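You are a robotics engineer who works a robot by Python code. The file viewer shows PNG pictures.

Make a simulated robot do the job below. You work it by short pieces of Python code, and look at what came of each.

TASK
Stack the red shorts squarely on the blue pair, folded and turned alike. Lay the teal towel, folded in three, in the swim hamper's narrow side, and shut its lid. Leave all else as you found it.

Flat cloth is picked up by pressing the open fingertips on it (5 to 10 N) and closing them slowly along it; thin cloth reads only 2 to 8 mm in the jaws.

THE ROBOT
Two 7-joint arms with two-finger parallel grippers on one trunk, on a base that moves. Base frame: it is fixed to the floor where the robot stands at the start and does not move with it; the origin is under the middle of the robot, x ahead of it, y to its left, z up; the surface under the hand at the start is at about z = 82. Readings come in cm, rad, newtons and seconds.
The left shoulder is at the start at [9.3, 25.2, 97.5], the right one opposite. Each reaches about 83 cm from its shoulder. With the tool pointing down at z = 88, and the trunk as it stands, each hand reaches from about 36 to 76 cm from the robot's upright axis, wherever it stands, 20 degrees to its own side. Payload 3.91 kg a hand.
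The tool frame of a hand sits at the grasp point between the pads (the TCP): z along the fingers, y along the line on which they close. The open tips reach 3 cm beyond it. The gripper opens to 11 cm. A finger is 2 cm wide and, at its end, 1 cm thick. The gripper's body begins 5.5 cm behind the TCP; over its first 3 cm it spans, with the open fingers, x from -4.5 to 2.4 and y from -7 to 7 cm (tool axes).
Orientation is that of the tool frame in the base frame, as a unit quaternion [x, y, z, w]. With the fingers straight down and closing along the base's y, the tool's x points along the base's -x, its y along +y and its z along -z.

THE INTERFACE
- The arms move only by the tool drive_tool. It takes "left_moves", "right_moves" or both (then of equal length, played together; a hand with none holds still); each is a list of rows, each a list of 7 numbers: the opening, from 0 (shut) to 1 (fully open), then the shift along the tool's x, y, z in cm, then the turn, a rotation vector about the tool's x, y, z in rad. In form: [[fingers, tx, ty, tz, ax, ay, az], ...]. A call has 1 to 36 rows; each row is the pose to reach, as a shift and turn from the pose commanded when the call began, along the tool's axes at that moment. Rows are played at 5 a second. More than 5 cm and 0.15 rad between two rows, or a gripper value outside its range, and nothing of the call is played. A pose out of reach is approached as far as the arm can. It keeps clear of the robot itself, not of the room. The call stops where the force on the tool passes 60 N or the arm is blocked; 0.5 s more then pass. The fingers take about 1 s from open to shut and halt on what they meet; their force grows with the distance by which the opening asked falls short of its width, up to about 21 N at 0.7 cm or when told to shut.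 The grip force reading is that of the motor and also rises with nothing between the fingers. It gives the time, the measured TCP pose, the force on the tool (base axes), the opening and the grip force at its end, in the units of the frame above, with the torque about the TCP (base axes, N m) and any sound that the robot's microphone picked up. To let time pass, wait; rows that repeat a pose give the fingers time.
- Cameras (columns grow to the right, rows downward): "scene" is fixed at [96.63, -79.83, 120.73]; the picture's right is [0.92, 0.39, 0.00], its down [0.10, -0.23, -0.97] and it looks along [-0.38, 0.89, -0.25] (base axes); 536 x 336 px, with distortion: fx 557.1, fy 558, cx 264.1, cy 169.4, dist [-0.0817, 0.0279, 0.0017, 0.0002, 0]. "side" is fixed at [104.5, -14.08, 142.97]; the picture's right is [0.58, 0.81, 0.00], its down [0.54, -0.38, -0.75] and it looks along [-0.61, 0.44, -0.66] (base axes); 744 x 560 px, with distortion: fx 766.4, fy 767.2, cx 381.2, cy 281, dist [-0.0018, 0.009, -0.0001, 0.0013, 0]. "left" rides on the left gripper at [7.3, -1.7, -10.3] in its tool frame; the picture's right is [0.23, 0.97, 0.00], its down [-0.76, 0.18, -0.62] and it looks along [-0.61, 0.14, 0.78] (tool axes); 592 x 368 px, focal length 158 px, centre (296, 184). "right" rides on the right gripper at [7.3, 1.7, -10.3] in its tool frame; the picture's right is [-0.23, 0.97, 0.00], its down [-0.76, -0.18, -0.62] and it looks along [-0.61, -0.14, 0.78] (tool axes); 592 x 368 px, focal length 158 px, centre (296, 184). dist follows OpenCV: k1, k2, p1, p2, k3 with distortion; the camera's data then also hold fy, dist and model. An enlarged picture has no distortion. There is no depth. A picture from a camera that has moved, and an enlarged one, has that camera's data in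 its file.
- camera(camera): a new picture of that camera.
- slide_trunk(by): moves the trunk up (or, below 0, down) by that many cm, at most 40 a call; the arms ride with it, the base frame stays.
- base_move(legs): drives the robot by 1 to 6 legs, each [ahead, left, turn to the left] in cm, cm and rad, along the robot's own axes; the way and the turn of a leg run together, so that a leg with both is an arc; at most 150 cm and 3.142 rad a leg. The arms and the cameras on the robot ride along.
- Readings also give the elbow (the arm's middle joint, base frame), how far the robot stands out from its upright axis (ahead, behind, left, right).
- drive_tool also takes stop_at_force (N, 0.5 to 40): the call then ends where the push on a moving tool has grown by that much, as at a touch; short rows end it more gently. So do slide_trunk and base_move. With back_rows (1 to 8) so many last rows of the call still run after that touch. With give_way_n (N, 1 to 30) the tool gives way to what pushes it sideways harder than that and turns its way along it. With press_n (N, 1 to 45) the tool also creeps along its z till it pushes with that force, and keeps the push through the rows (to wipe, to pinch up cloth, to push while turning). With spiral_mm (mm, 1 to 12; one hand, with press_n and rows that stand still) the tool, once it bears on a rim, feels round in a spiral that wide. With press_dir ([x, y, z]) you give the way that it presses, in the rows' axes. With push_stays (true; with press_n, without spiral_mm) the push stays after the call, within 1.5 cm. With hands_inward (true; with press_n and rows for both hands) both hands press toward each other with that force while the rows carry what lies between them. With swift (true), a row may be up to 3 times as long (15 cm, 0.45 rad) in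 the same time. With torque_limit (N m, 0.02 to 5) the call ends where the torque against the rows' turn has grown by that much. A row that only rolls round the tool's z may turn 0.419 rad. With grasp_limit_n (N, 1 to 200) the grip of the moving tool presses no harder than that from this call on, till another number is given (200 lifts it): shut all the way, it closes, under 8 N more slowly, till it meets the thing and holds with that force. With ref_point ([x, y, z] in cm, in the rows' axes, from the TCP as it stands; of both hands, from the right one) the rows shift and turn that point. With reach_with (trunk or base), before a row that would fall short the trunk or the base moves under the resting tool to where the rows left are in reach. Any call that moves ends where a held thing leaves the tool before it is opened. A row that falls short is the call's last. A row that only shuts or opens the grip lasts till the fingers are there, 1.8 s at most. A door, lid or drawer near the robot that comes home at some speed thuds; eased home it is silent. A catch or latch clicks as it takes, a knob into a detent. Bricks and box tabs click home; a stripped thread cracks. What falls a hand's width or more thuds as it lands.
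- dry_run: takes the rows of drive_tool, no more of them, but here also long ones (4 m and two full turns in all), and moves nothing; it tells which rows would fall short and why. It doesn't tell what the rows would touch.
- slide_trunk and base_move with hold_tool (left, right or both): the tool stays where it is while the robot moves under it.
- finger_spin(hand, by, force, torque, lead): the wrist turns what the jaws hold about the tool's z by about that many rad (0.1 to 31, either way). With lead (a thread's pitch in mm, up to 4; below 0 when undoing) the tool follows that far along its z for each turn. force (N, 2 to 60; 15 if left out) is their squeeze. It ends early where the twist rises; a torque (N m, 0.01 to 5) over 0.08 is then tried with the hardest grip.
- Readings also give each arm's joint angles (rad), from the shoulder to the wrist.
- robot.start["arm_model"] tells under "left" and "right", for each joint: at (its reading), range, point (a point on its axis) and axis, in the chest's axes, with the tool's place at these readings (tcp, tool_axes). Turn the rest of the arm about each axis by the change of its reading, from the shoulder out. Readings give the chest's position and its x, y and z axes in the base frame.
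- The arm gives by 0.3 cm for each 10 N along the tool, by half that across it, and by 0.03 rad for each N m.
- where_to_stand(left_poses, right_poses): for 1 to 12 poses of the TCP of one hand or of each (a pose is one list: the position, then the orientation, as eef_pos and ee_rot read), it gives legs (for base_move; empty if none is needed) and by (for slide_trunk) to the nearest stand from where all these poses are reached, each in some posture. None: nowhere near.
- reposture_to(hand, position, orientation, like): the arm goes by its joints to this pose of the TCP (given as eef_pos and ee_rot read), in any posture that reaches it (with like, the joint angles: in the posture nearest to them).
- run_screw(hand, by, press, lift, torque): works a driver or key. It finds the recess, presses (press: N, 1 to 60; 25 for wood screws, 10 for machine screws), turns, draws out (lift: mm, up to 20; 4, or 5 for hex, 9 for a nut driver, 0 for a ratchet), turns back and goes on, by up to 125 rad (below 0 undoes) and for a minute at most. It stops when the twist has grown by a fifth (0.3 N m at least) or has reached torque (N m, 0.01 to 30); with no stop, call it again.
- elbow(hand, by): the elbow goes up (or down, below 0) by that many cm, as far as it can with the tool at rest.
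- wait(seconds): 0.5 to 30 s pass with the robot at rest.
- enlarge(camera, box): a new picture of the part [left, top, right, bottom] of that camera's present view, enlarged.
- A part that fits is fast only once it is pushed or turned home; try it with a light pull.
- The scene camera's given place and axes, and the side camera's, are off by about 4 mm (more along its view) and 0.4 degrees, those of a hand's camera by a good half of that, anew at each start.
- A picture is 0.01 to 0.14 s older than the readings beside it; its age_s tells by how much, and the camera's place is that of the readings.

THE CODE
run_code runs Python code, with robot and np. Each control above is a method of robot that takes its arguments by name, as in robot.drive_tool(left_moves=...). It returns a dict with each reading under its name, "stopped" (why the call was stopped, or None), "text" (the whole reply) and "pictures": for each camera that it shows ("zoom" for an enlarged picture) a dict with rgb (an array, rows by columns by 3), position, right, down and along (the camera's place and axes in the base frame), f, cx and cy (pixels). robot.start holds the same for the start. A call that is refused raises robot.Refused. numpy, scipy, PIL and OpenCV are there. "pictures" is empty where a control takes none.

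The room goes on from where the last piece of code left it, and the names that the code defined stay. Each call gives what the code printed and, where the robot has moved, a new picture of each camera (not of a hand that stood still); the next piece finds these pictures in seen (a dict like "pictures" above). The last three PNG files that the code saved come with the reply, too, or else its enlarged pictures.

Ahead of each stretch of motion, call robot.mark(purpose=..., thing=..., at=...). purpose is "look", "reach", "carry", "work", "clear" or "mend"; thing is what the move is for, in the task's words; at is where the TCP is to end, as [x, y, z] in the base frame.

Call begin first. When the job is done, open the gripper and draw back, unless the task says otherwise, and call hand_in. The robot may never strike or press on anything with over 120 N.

Request:
begin()

```text
The code runs in /workdir/runs/start0.
t: 0.0
left_eef_pos: [37.1, 33.22, 102.39]
left_ee_rot: [0.003, 1.0, -0.001, -0.003]
left_wrist_force: [0.0, 0.0, 0.0]
left_moment: [0.0, 0.0, 0.0]
left_finger_gap: 11.0
left_grip_force: 0.1
left_joint angles: [2.915, 1.197, -1.559, 2.08, -0.979, 2.002, -2.128]
left_elbow: [20.68, 55.11, 107.09]
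right_eef_pos: [46.27, 5.32, 103.59]
right_ee_rot: [-0.001, 1.0, 0.003, 0.003]
right_wrist_force: [0.0, 0.0, 0.0]
right_moment: [0.0, 0.0, 0.0]
right_finger_gap: 11.0
right_grip_force: 0.0
right_joint angles: [2.714, 0.033, -1.429, 1.337, 2.026, -1.813, 1.395]
right_elbow: [38.4, -23.33, 113.7]
trunk travel left (down, up): [-23.3, 28.1]
robot x, y, heading: [0.04, -0.15, -0.002]
stands out: [51.0, 32.0, 62.0, 31.0]
chest position: [7.7, -0.01, 98.69]
chest axes: [[0.7976, 0.0, -0.6031], [0.0, 1.0, 0.0], [0.6031, 0.0, 0.7976]]
at 0 s; pictures: scene, right, left, side
```

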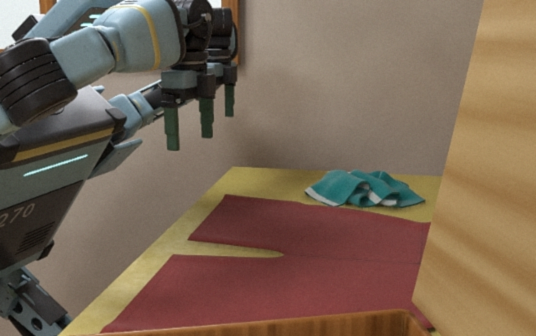

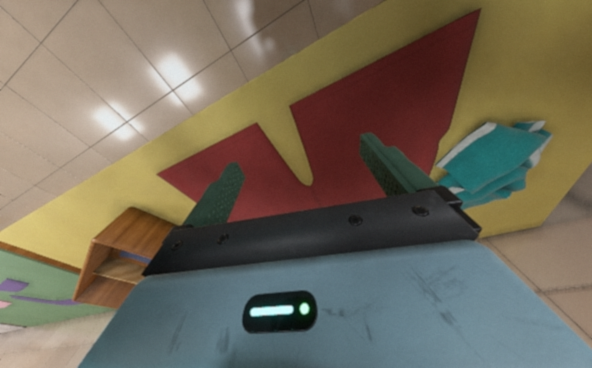

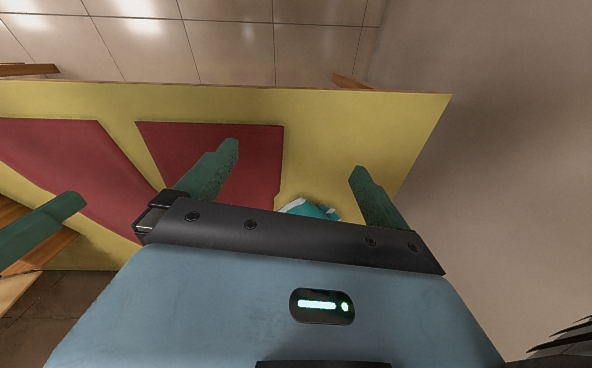

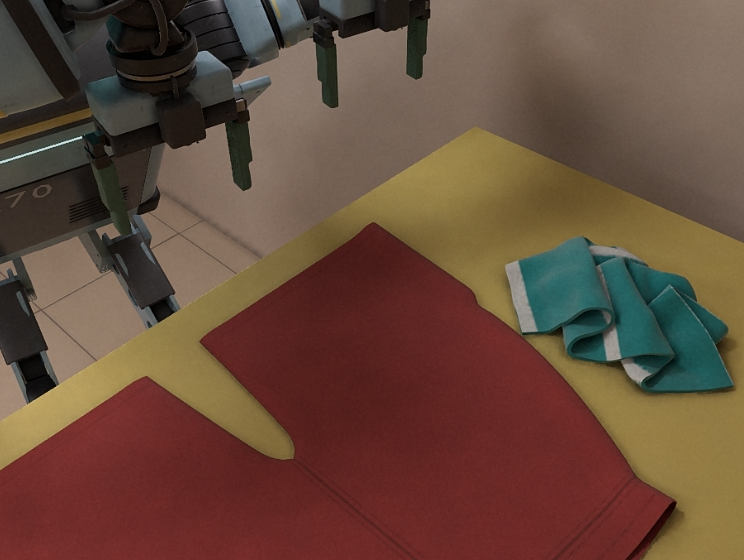

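```python
import numpy as np, cv2
from PIL import Image
print(robot.start.keys())
print(robot.start['text'] if 'text' in robot.start else '')
for k,v in robot.start['pictures'].items():
    print(k,{a:(b if a!='rgb' else b.shape) for a,b in v.items()})
print(robot.start['arm_model'])
P=robot.start['pictures']
Image.fromarray(P['right']['rgb']).resize((1776,1104),Image.LANCZOS).save('r0.png')
Image.fromarray(P['left']['rgb']).resize((1776,1104),Image.LANCZOS).save('l0.png')
Image.fromarray(P['scene']['rgb']).resize((1608,1008),Image.LANCZOS).save('s0.png')
```

```text
dict_keys(['stopped', 'text', 't', 'left_eef_pos', 'left_ee_rot', 'left_wrist_force', 'left_moment', 'left_finger_gap', 'left_grip_force', 'left_joint angles', 'left_elbow', 'right_eef_pos', 'right_ee_rot', 'right_wrist_force', 'right_moment', 'right_finger_gap', 'right_grip_force', 'right_joint angles', 'right_elbow', 'trunk travel left (down, up)', 'robot x, y, heading', 'stands out', 'chest position', 'chest axes', 'pictures', 'arm_model'])
t: 0.0
left_eef_pos: [37.1, 33.22, 102.39]
left_ee_rot: [0.003, 1.0, -0.001, -0.003]
left_wrist_force: [0.0, 0.0, 0.0]
left_moment: [0.0, 0.0, 0.0]
left_finger_gap: 11.0
left_grip_force: 0.1
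left_joint angles: [2.915, 1.197, -1.559, 2.08, -0.979, 2.002, -2.128]
left_elbow: [20.68, 55.11, 107.09]
right_eef_pos: [46.27, 5.32, 103.59]
right_ee_rot: [-0.001, 1.0, 0.003, 0.003]
right_wrist_force: [0.0, 0.0, 0.0]
right_moment: [0.0, 0.0, 0.0]
right_finger_gap: 11.0
right_grip_force: 0.0
right_joint angles: [2.714, 0.033, -1.429, 1.337, 2.026, -1.813, 1.395]
right_elbow: [38.4, -23.33, 113.7]
trunk travel left (down, up): [-23.3, 28.1]
robot x, y, heading: [0.04, -0.15, -0.002]
stands out: [51.0, 32.0, 62.0, 31.0]
chest position: [7.7, -0.01, 98.69]
chest axes: [[0.7976, 0.0, -0.6031], [0.0, 1.0, 0.0], [0.6031, 0.0, 0.7976]]
scene {'position': array([ 96.63, -79.83, 120.73]), 'right': array([0.9208, 0.39  , 0.    ]), 'down': array([ 0.0966, -0.2282, -0.9688]), 'along': array([-0.3779,  0.8921, -0.2478]), 'f': 557.1, 'cx': 264.1, 'cy': 169.4, 'fy': 558.0, 'dist': array([-0.0817,  0.0279,  0.0017,  0.0002,  0.    ]), 'model': 'radial', 'age_s': 0.074, 'rgb': (336, 536, 3)}
right {'position': array([ 38.97,   7.03, 113.8 ]), 'right': array([0.2254, 0.9743, 0.0065]), 'down': array([ 0.7586, -0.1797,  0.6262]), 'along': array([ 0.6113, -0.1362, -0.7796]), 'f': 157.9, 'cx': 296.0, 'cy': 184.0, 'age_s': 0.036, 'rgb': (368, 592, 3)}
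left {'position': array([ 29.95,  31.57, 112.82]), 'right': array([-2.223e-01,  9.749e-01, -1.000e-04]), 'down': array([0.7673, 0.1749, 0.617 ]), 'along': array([ 0.6016,  0.137 , -0.787 ]), 'f': 157.9, 'cx': 296.0, 'cy': 184.0, 'age_s': 0.027, 'rgb': (368, 592, 3)}
side {'position': array([104.5 , -14.08, 142.97]), 'right': array([0.5804, 0.8143, 0.    ]), 'down': array([ 0.5384, -0.3838, -0.7502]), 'along': array([-0.6109,  0.4355, -0.6612]), 'f': 766.4, 'cx': 381.2, 'cy': 281.0, 'fy': 767.2, 'dist': array([-0.0018,  0.009 , -0.0001,  0.0013,  0.    ]), 'model': 'radial', 'age_s': 0.042, 'rgb': (560, 744, 3)}
{'left': {'at': [2.91487, 1.19712, -1.55788, 2.07973, -0.97983, 2.00242, -2.12773], 'range': [[-1.15192, 2.96706], [-0.40143, 2.56563], [-2.56563, 2.56563], [0.03491, 2.51327], [-2.86234, 2.86234], [-2.00713, 2.00713], [-3.00197, 3.00197]], 'point': [[2.0, 18.2, 0.0], [2.0, 25.2, 0.0], [2.82, 34.49, 3.55], [5.32, 55.09, 14.57], [7.12, 49.4, 22.94], [9.87, 33.26, 35.92], [13.16, 33.25, 31.5]], 'axis': [[0.0, -1.0, 0.0], [-0.9744, 0.0, 0.2248], [-0.0821, -0.931, -0.3557], [0.977, -0.0047, -0.2131], [-0.1318, 0.7724, -0.6213], [0.6834, 0.5248, 0.5075], [-0.5971, 0.0018, 0.8022]], 'slides': [False, False, False, False, False, False, False], 'tcp': [21.22, 33.23, 20.67], 'tool_axes': [[-0.8022, 0.0044, -0.5971], [0.0047, 1.0, 0.0012], [0.5971, -0.0018, -0.8022]]}, 'right': {'at': [2.71434, 0.03334, -1.4296, 1.33622, 2.0265, -1.81305, 1.39382], 'range': [[-1.15192, 2.96706], [-0.40143, 2.56563], [-2.56563, 2.56563], [0.03491, 2.51327], [-2.86234, 2.86234], [-2.00713, 2.00713], [-3.00197, 3.00197]], 'point': [[2.0, -18.2, 0.0], [2.0, -25.2, 0.0], [6.13, -25.53, 9.08], [15.44, -23.34, 30.54], [16.58, -14.74, 36.05], [16.26, 5.2, 42.26], [19.6, 5.23, 37.89]], 'axis': [[0.0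, -1.0, 0.0], [0.9101, 0.0, -0.4143], [0.4141, -0.0333, 0.9096], [-0.903, -0.1406, 0.4059], [-0.015, 0.9547, 0.2973], [0.7829, -0.1737, 0.5974], [0.6073, 0.0056, -0.7944]], 'slides': [False, False, False, False, False, False, False], 'tcp': [27.8, 5.31, 27.17], 'tool_axes': [[-0.7944, -0.0025, -0.6074], [-0.0053, 1.0, 0.0029], [0.6073, 0.0056, -0.7944]]}}
at 0 s; pictures: r0.png, l0.png, s0.png
```

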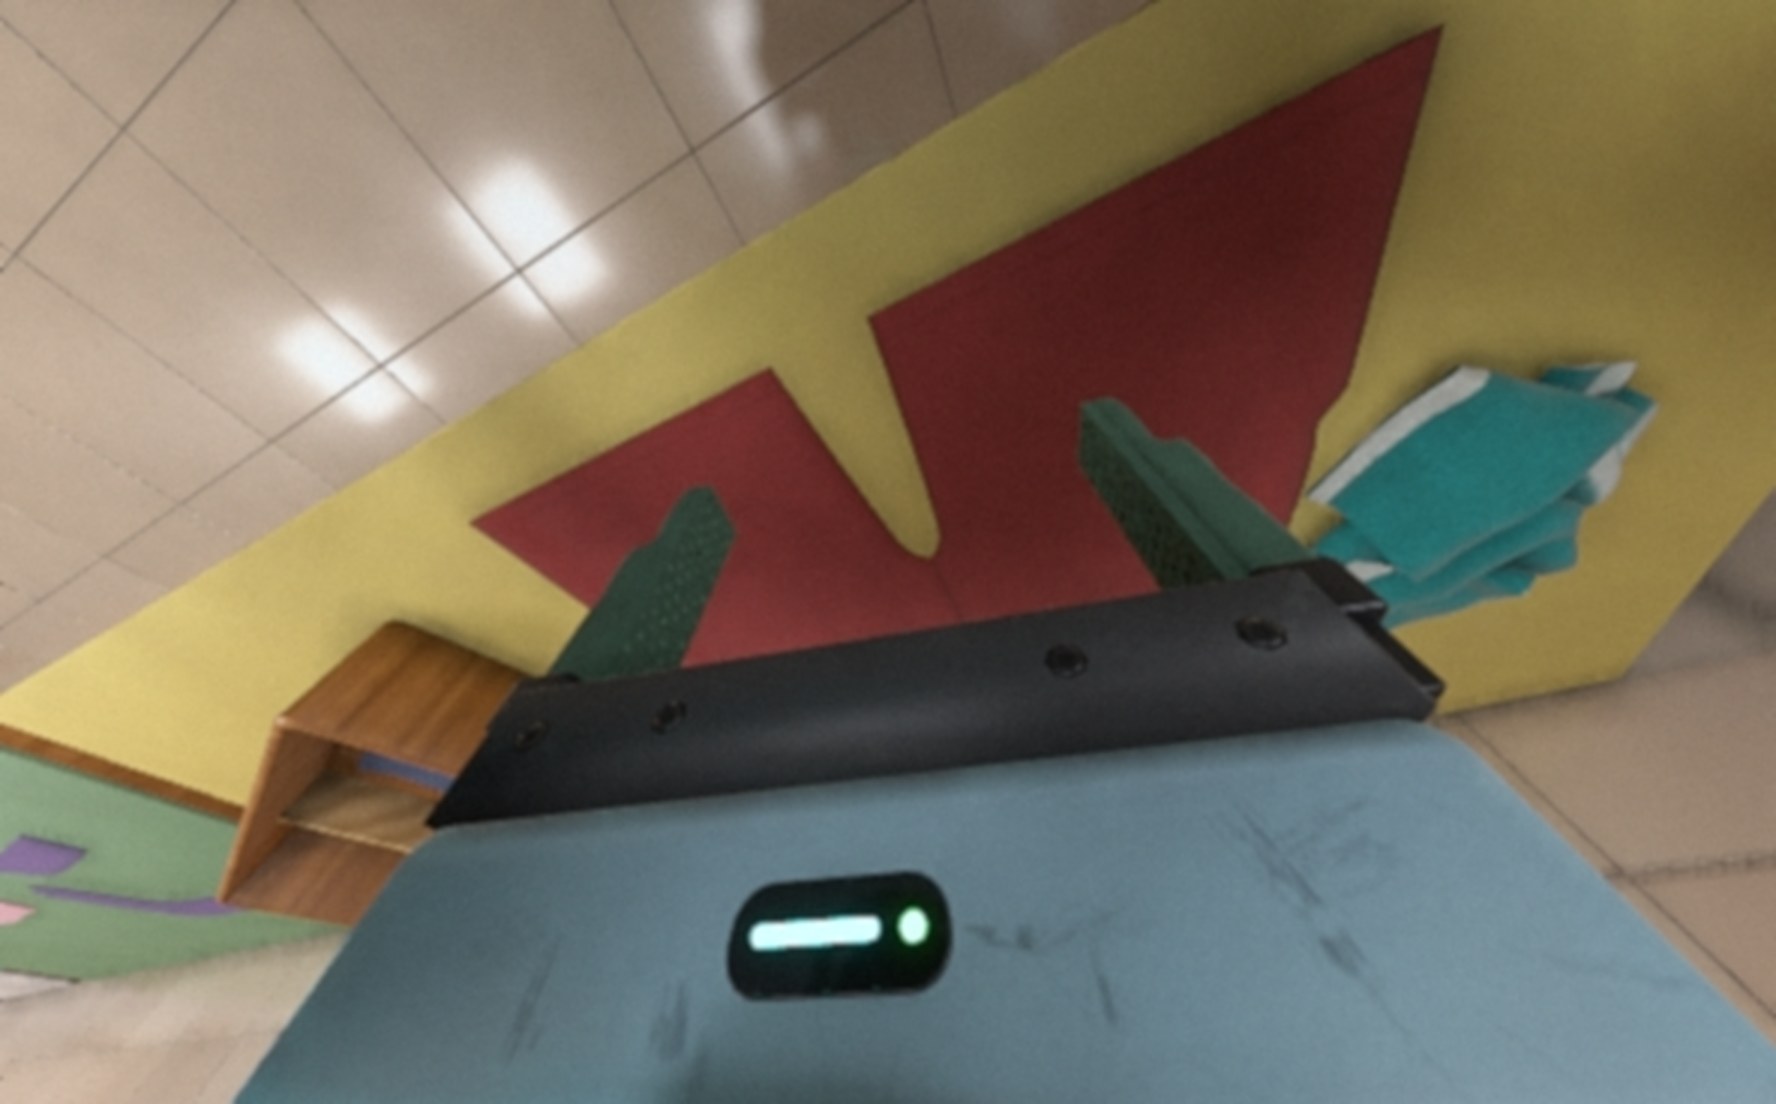

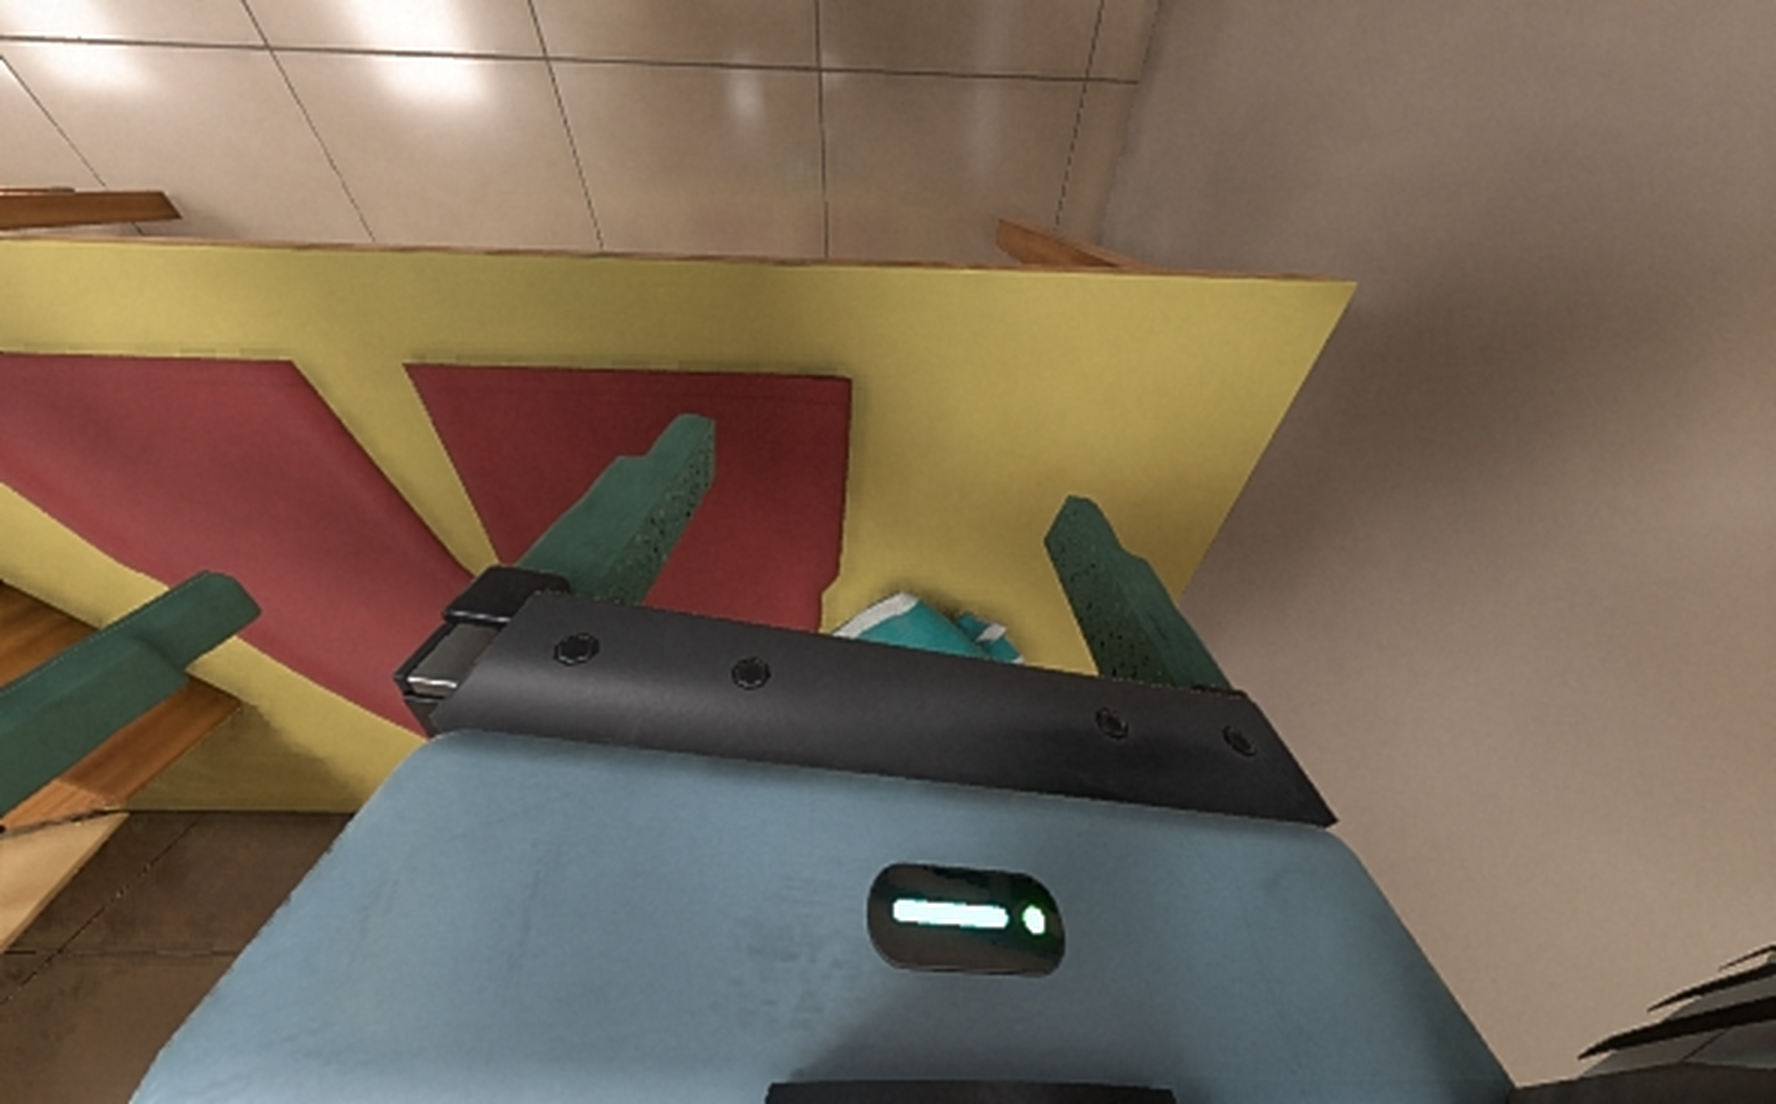

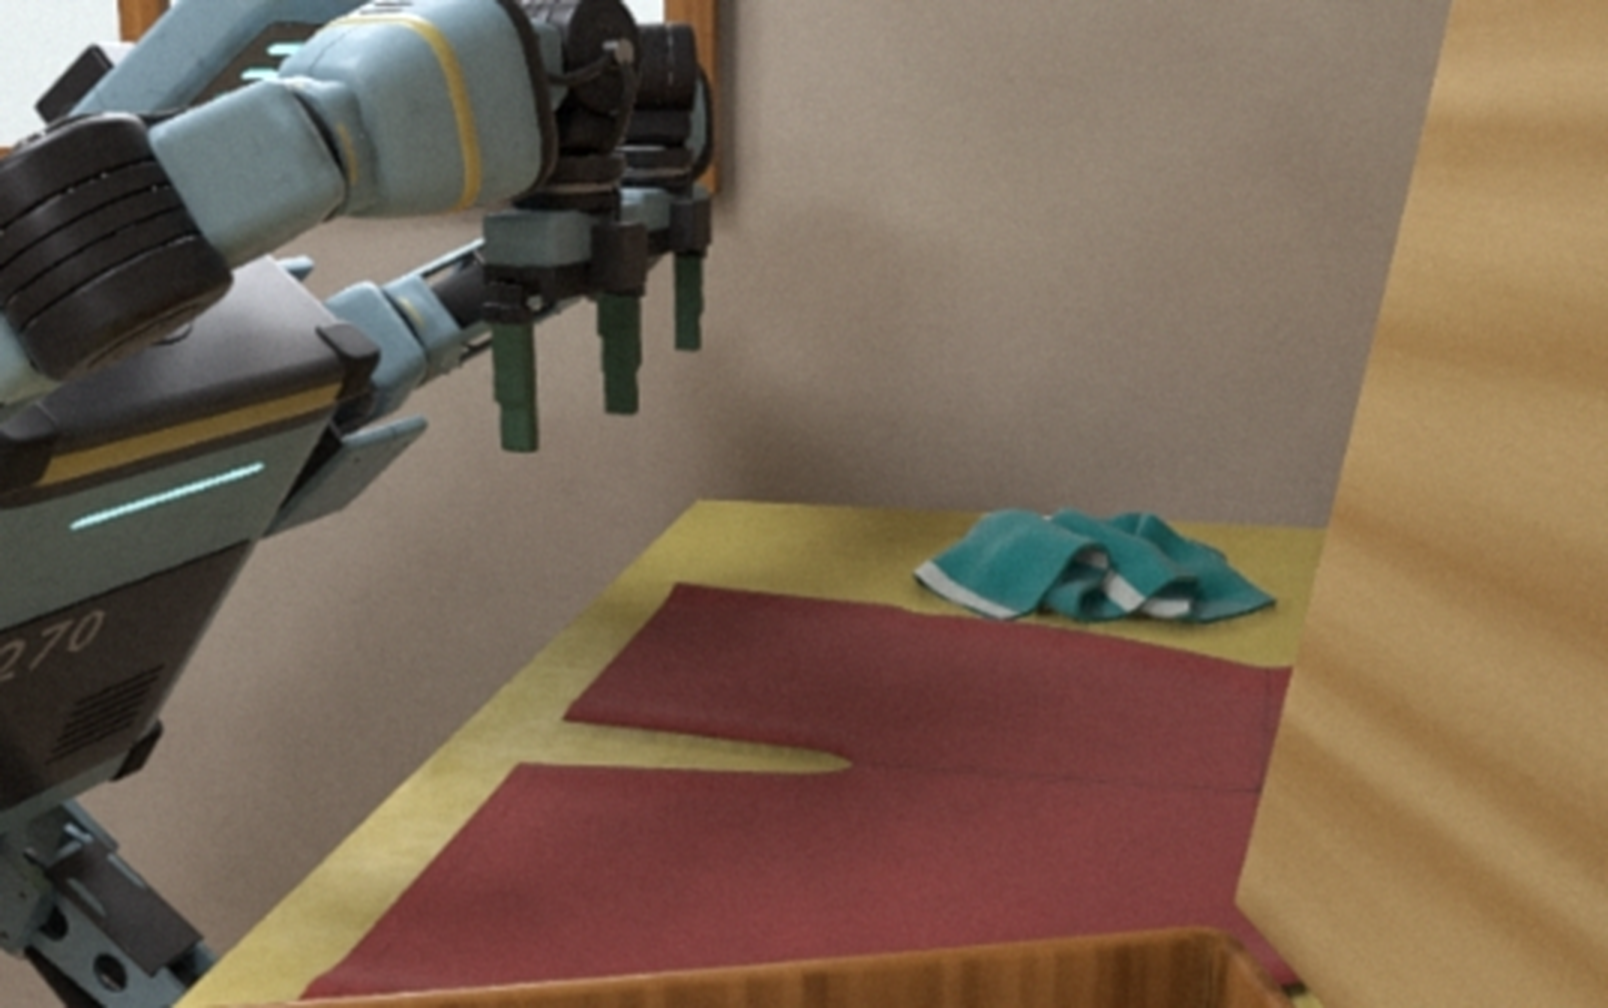

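```python
from scipy.spatial.transform import Rotation as R
def proj(c,X):
    X=np.asarray(X,float); d=X-np.asarray(c['position'])
    x=d@np.asarray(c['right']); y=d@np.asarray(c['down']); z=d@np.asarray(c['along'])
    z=np.where(z>1e-3,z,np.nan)
    x=x/z;y=y/z
    if 'dist' in c and c['dist'] is not None:
        k1,k2,p1,p2,k3=c['dist']; r2=x*x+y*y
        g=1+k1*r2+k2*r2**2+k3*r2**3
        x,y=x*g+2*p1*x*y+p2*(r2+2*x*x), y*g+p1*(r2+2*y*y)+2*p2*x*y
    return np.stack([c['f']*x+c['cx'],c.get('fy',c['f'])*y+c['cy']],-1)
def ray(c,u,v):
    x=(u-c['cx'])/c['f']; y=(v-c['cy'])/c.get('fy',c['f'])
    if 'dist' in c and c['dist'] is not None:
        K=np.array([[c['f'],0,c['cx']],[0,c.get('fy',c['f']),c['cy']],[0,0,1]])
        x,y=cv2.undistortPoints(np.array([[[u,v]]],float),K,np.array(c['dist'],float)).ravel()
    d=x*np.asarray(c['right'])+y*np.asarray(c['down'])+np.asarray(c['along'])
    return np.asarray(c['position'],float),d/np.linalg.norm(d)
def onz(c,u,v,z=82):
    o,d=ray(c,u,v); return o+d*(z-o[2])/d[2]
def tri(*obs):
    A=np.zeros((3,3));b=np.zeros(3);rs=[]
    for c,u,v in obs:
        o,d=ray(c,u,v);M=np.eye(3)-np.outer(d,d);A+=M;b+=M@o;rs.append((o,M))
    X=np.linalg.solve(A,b)
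    return X.round(2),[round(float(np.linalg.norm(M@(X-o))),2) for o,M in rs]
def top(c,x0,x1,y0,y1,z=82,s=8,grid=10,name=None):
    # picture: up = +x, left = +y
    xs=np.arange(x1,x0,-1/s); ys=np.arange(y1,y0,-1/s)
    X,Y=np.meshgrid(xs,ys,indexing='ij')
    uv=proj(c,np.stack([X,Y,np.full_like(X,z)],-1))
    uv=np.nan_to_num(uv,nan=-1e4).astype(np.float32)
    im=cv2.remap(np.ascontiguousarray(c['rgb']),uv[...,0],uv[...,1],cv2.INTER_CUBIC)
    if grid:
        ov=im.copy()
        for x in np.arange(np.ceil(x0/grid)*grid,x1,grid):
            r=int(round((x1-x)*s)); cv2.line(ov,(0,r),(im.shape[1],r),(255,255,255),1)
        for y in np.arange(np.ceil(y0/grid)*grid,y1,grid):
            q=int(round((y1-y)*s)); cv2.line(ov,(q,0),(q,im.shape[0]),(255,255,255),1)
        im=cv2.addWeighted(im,.7,ov,.3,0)
        for x in np.arange(np.ceil(x0/grid)*grid,x1,grid):
            r=int(round((x1-x)*s)); cv2.putText(im,'%g'%x,(2,r-2),0,.45,(255,255,255),1)
        for y in np.arange(np.ceil(y0/grid)*grid,y1,grid):
            q=int(round((y1-y)*s)); cv2.putText(im,'%g'%y,(q+2,12),0,.45,(255,255,255),1)
    if name: Image.fromarray(im).save(name)
    return im
def crop(c,box,k,name):
    Image.fromarray(c['rgb']).crop(box).resize((int((box[2]-box[0])*k),int((box[3]-box[1])*k)),Image.LANCZOS).save(name)
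P0=robot.start['pictures']
print(tri((P0['side'],374,222),(P0['scene'],226,194.5),(P0['left'],283.5,126),(P0['right'],481,8.5)))
print(tri((P0['side'],200,341),(P0['scene'],188,239.5),(P0['left'],135,121.5),(P0['right'],290,105.5)))
print(tri((P0['side'],147,376),(P0['scene'],173,254.5),(P0['left'],97.5,120),(P0['right'],257,123)))
print(tri((P0['side'],476,127),(P0['scene'],233,166.5),(P0['left'],452,94)))
top(P0['side'],20,110,-40,70,name='t1.png')
top(P0['right'],10,130,-160,70,s=6,name='t2.png')
z=robot.enlarge(camera='right',box=[0,190,180,350])
Image.fromarray(z['pictures']['zoom']['rgb']).save('z.png'); print(z['pictures']['zoom']['rgb'].shape)
```

```text
(array([39.67, 31.48, 83.22]), [0.4, 0.44, 0.13, 0.51])
(array([45.4 ,  4.24, 82.4 ]), [0.51, 0.17, 0.02, 0.38])
(array([46.77, -2.7 , 82.31]), [0.34, 0.13, 0.1, 0.39])
(array([28.42, 58.18, 82.53]), [0.32, 0.29, 0.06])
(368, 592, 3)
at 0 s; pictures: t1.png, t2.png, z.png
```

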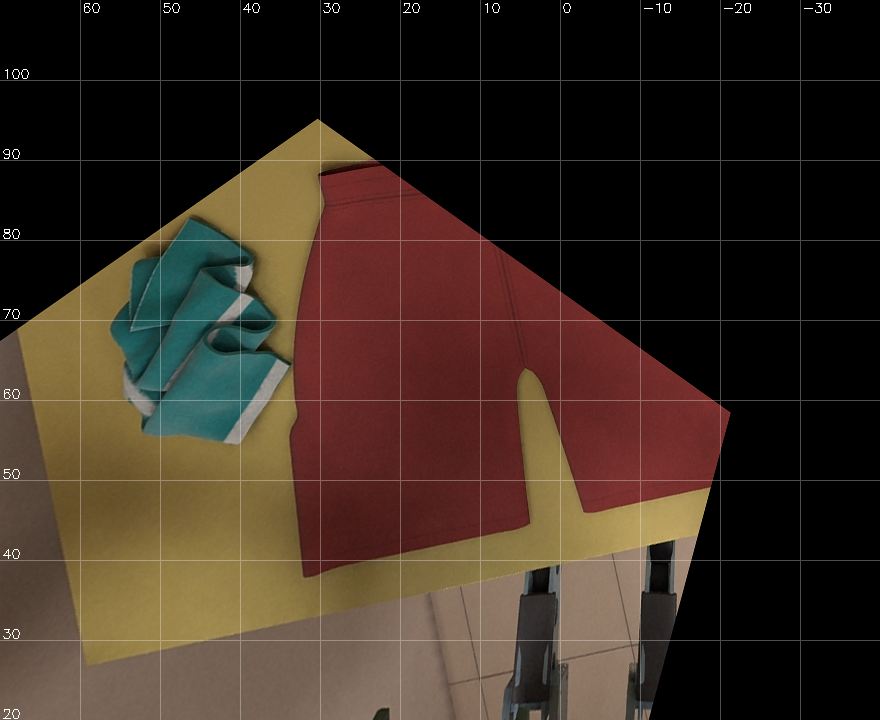

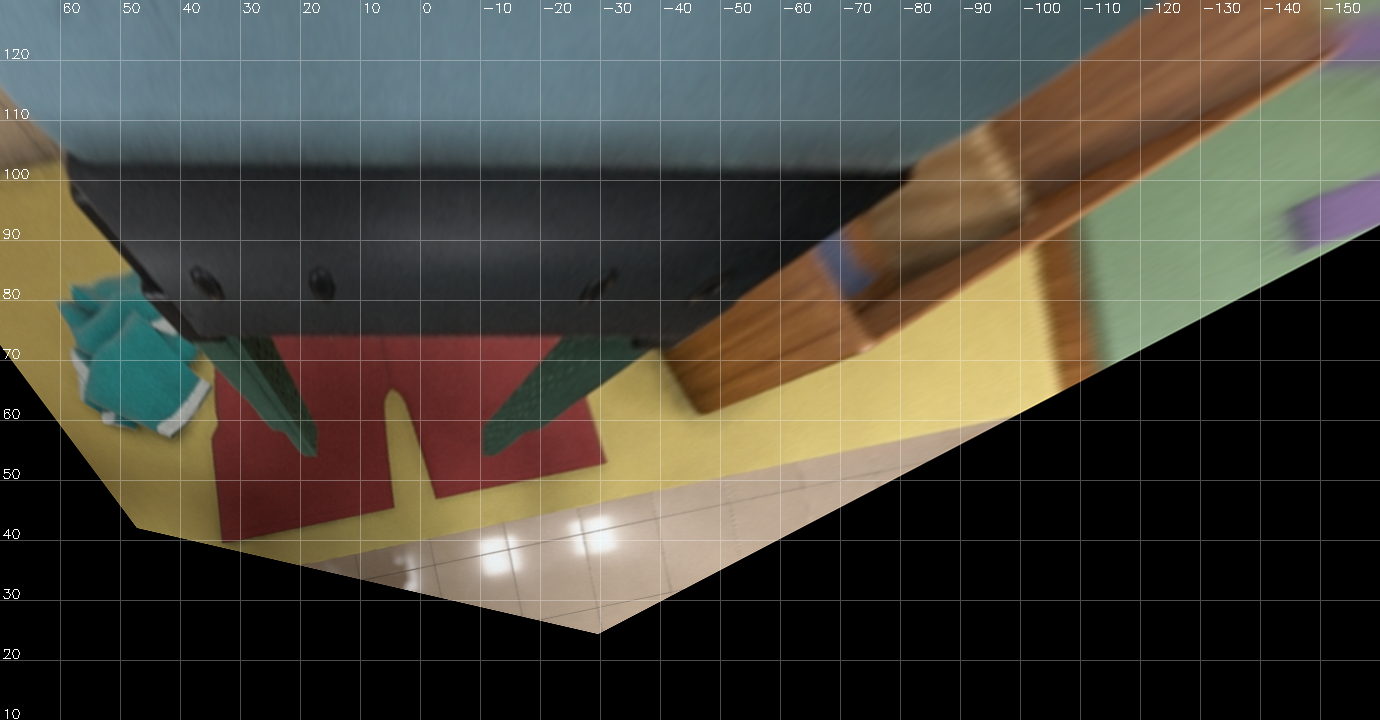

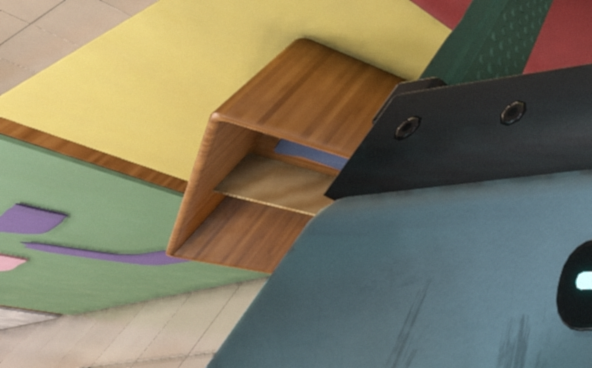

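```python
zc=z['pictures']['zoom']; print({a:b for a,b in zc.items() if a!='rgb'})
ZT=82.3
b=onz(zc,304,38,ZT); print('bottom FL',b)
def onvert(c,u,v,xy):
    o,d=ray(c,u,v); t=((np.array(xy[:2])-o[:2])@d[:2])/(d[:2]@d[:2]); return o+t*d
t=onvert(zc,214,114,b); print('top FL',t)
for zz in (t[2],):
    print('top FR',onz(zc,167,255,zz),'rightwall',onz(zc,270,273,zz),'leftwall',onz(zc,345,160,zz))
    print('scene rim',onz(P0['scene'],70,334,zz),onz(P0['scene'],404,309,zz),onz(P0['scene'],413,301,zz+1))
print('table',[onz(P0['side'],u,v,ZT).round(1) for u,v in [(476,127),(0,420),(743,243)]])
print('table',[onz(P0['right'],u,v,ZT).round(1) for u,v in [(0,231),(385,0),(542,225),(480,238),(0,242),(80,270)]])
print('table',[onz(P0['left'],u,v,ZT).round(1) for u,v in [(452,94),(0,80),(44,270),(118,270)]])
ims=[]
for cam,box in (('right',[0,190,130,320]),('left',[0,160,160,368]),('scene',[300,230,536,336])):
    z2=robot.enlarge(camera=cam,box=box)['pictures']['zoom']; ims.append(z2['rgb']); print(z2['rgb'].shape)
for i,m in enumerate(ims): Image.fromarray(m).resize((m.shape[1]*2,m.shape[0]*2),Image.LANCZOS).save(f'z{i}.png')
```

```text
{'position': array([ 38.97,   7.03, 113.8 ]), 'right': array([0.2254, 0.9743, 0.0065]), 'down': array([ 0.7586, -0.1797,  0.6262]), 'along': array([ 0.6113, -0.1362, -0.7796]), 'f': 363.2, 'cx': 680.8, 'cy': -13.8, 'age_s': 0.036}
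bottom FL [ 60.91734715 -45.96205543  82.3       ]
top FL [ 60.51980592 -46.12322976  93.016382  ]
top FR [ 93.51550995 -98.21199721  93.016382  ] rightwall [106.86098117 -91.04088105  93.016382  ] leftwall [ 71.7268355  -40.99840519  93.016382  ]
scene rim [ 61.84573801 -44.48228107  93.016382  ] [ 89.86065198 -27.2734072   93.016382  ] [ 90.67692548 -27.14833863  94.016382  ]
table [array([27.6, 58.8, 82.3]), array([ 43.4, -17.1,  82.3]), array([69.1, 67.4, 82.3])]
table [array([ 60.5, -97.9,  82.3]), array([35.9, 20.1, 82.3]), array([99.2, 76.3, 82.3]), array([103. ,  60. ,  82.3]), array([  65.2, -106.7,   82.3]), array([  89.4, -103.3,   82.3])]
table [array([28.5, 58.4, 82.3]), array([ 43.1, -14.6,  82.3]), array([123. , -58. ,  82.3]), array([115.9, -27.1,  82.3])]
(368, 592, 3)
(368, 592, 3)
(332, 536, 3)
at 0 s; pictures: z0.png, z1.png, z2.png
```

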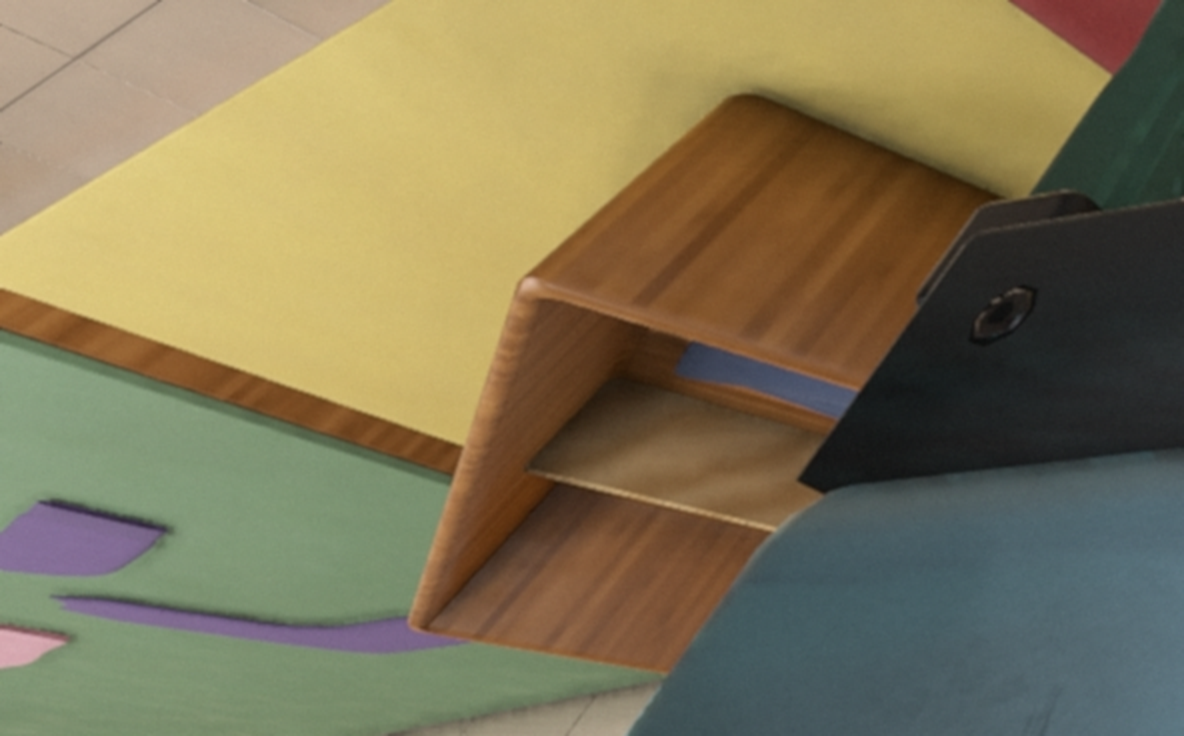

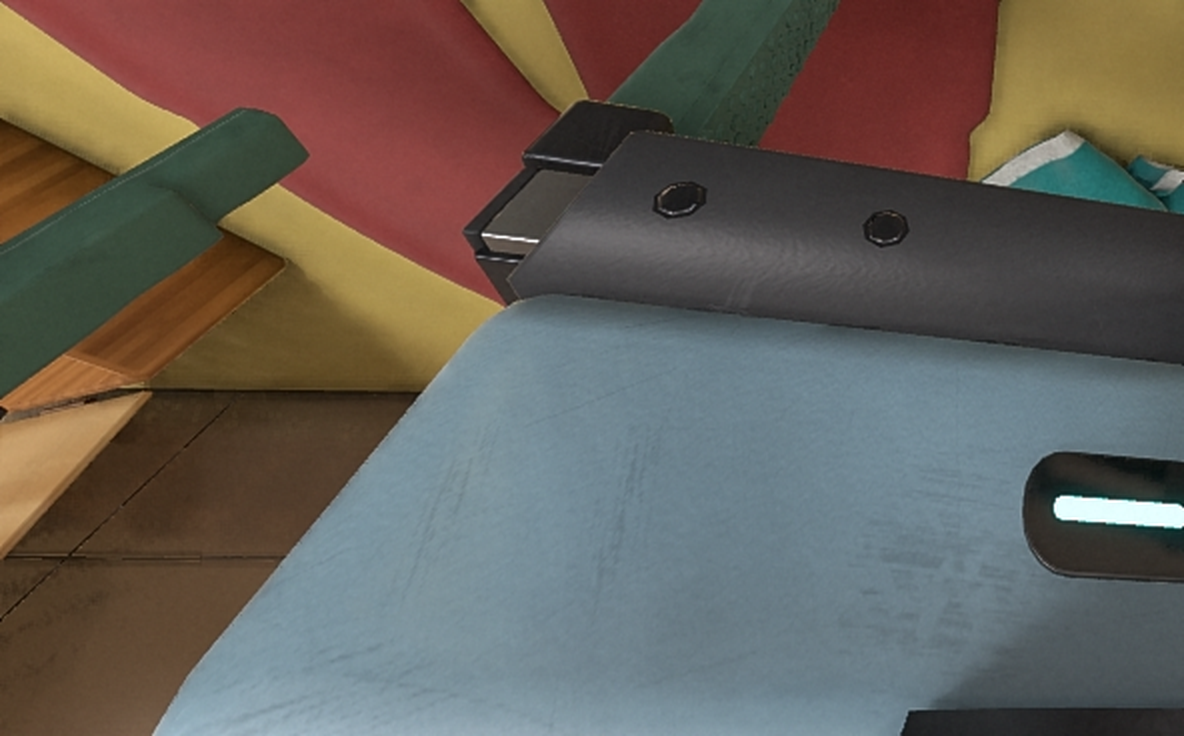

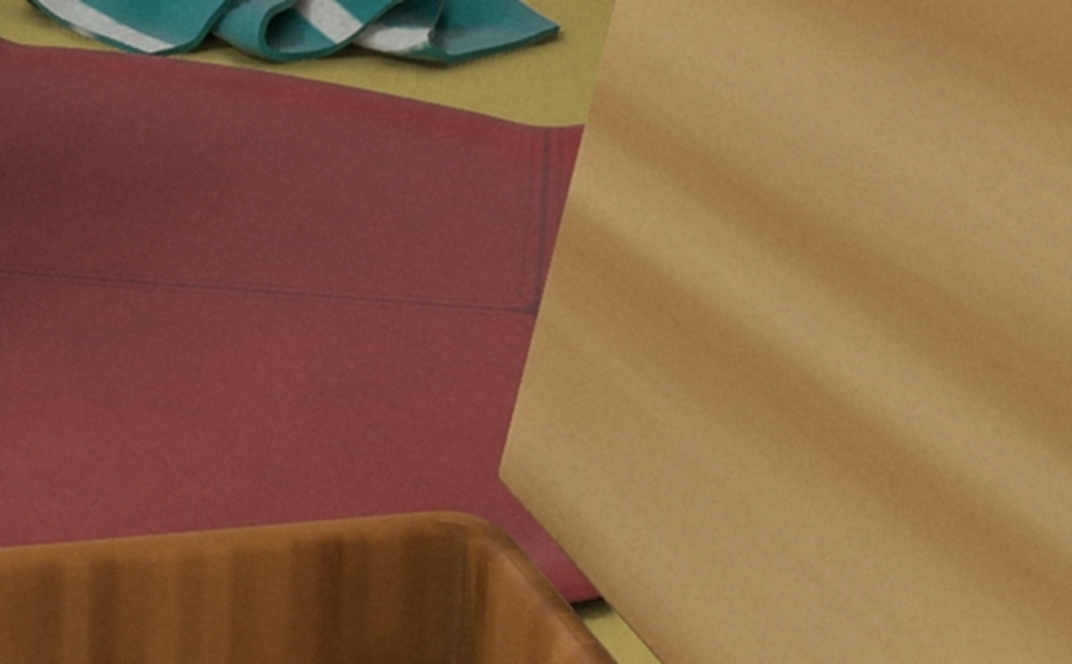

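```python
print('legs',[onz(P0['left'],u,v,0).round(1) for u,v in [(333,74),(333,82),(55,64),(60,73),(25,63)]])
print('wall',[onz(P0['left'],u,v,0).round(1) for u,v in [(386,0),(368,78)]])
top(P0['left'],-10,130,-260,110,z=0,s=4,grid=20,name='floor.png')
top(P0['right'],-10,200,-300,110,z=0,s=3,grid=20,name='floor2.png')
TH=np.radians(11.7)
A=np.array([np.cos(TH),np.sin(TH),0]); L=np.array([-np.sin(TH),np.cos(TH),0]); UP=np.array([0,0,1.])
def T(a,l,z): return a*A+l*L+z*UP
def toT(p): p=np.asarray(p,float); return np.array([p@A,p@L,p[2]]).round(2)
R0=R.from_quat([0,1,0,0])
def ori(yaw=0,pitch=0,roll=0):
    # degrees; yaw about base z; pitch>0: fingers lean forward (of the yawed frame); roll>0: fingers lean to the left
    return R.from_euler('z',yaw,degrees=True)*R.from_euler('y',-pitch,degrees=True)*R.from_euler('x',roll,degrees=True)*R0
S=dict(robot.start)
def upd(r):
    global S
    for k,v in r.items():
        if k not in('pictures',): S[k]=v
    return r
def pose(h): return np.array(S[h+'_eef_pos'],float),R.from_quat(S[h+'_ee_rot'])
def mkrows(h,traj):
    p0,r0=pose(h); out=[]
    for p,r,g in traj:
        out.append([float(np.clip(g,0,1))]+[float(x) for x in r0.inv().apply(np.asarray(p)-p0)]+[float(x) for x in (r0.inv()*r).as_rotvec()])
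    return out
def show(r=None):
    r=r or S
    print('t',r.get('t'),'stopped',r.get('stopped'),'base',r.get('robot x, y, heading'),'chest',r.get('chest position'))
    for h in('left','right'):
        print(' ',h,r[h+'_eef_pos'],'T',toT(r[h+'_eef_pos']),'F',r[h+'_wrist_force'],'gap',r[h+'_finger_gap'],'gf',r[h+'_grip_force'],'q',r[h+'_joint angles'],'elb',r[h+'_elbow'])
# points of the robot's front from the fixed cameras
print(tri((P0['side'],160,148),(P0['scene'],89,181)))
crop(P0['side'],(0,0,372,440),3,'c.png')
```

```text
legs [array([31.3, 54.2,  0. ]), array([35.1, 55.6,  0. ]), array([  62.1, -101.7,    0. ]), array([  66.4, -101.8,    0. ]), array([  65.3, -118. ,    0. ])]
wall [array([-1.5, 68.2,  0. ]), array([28.6, 75.2, -0. ])]
(array([14.98, 13.39, 88.2 ]), [0.23, 0.23])
at 0 s; pictures: floor.png, floor2.png, c.png
```

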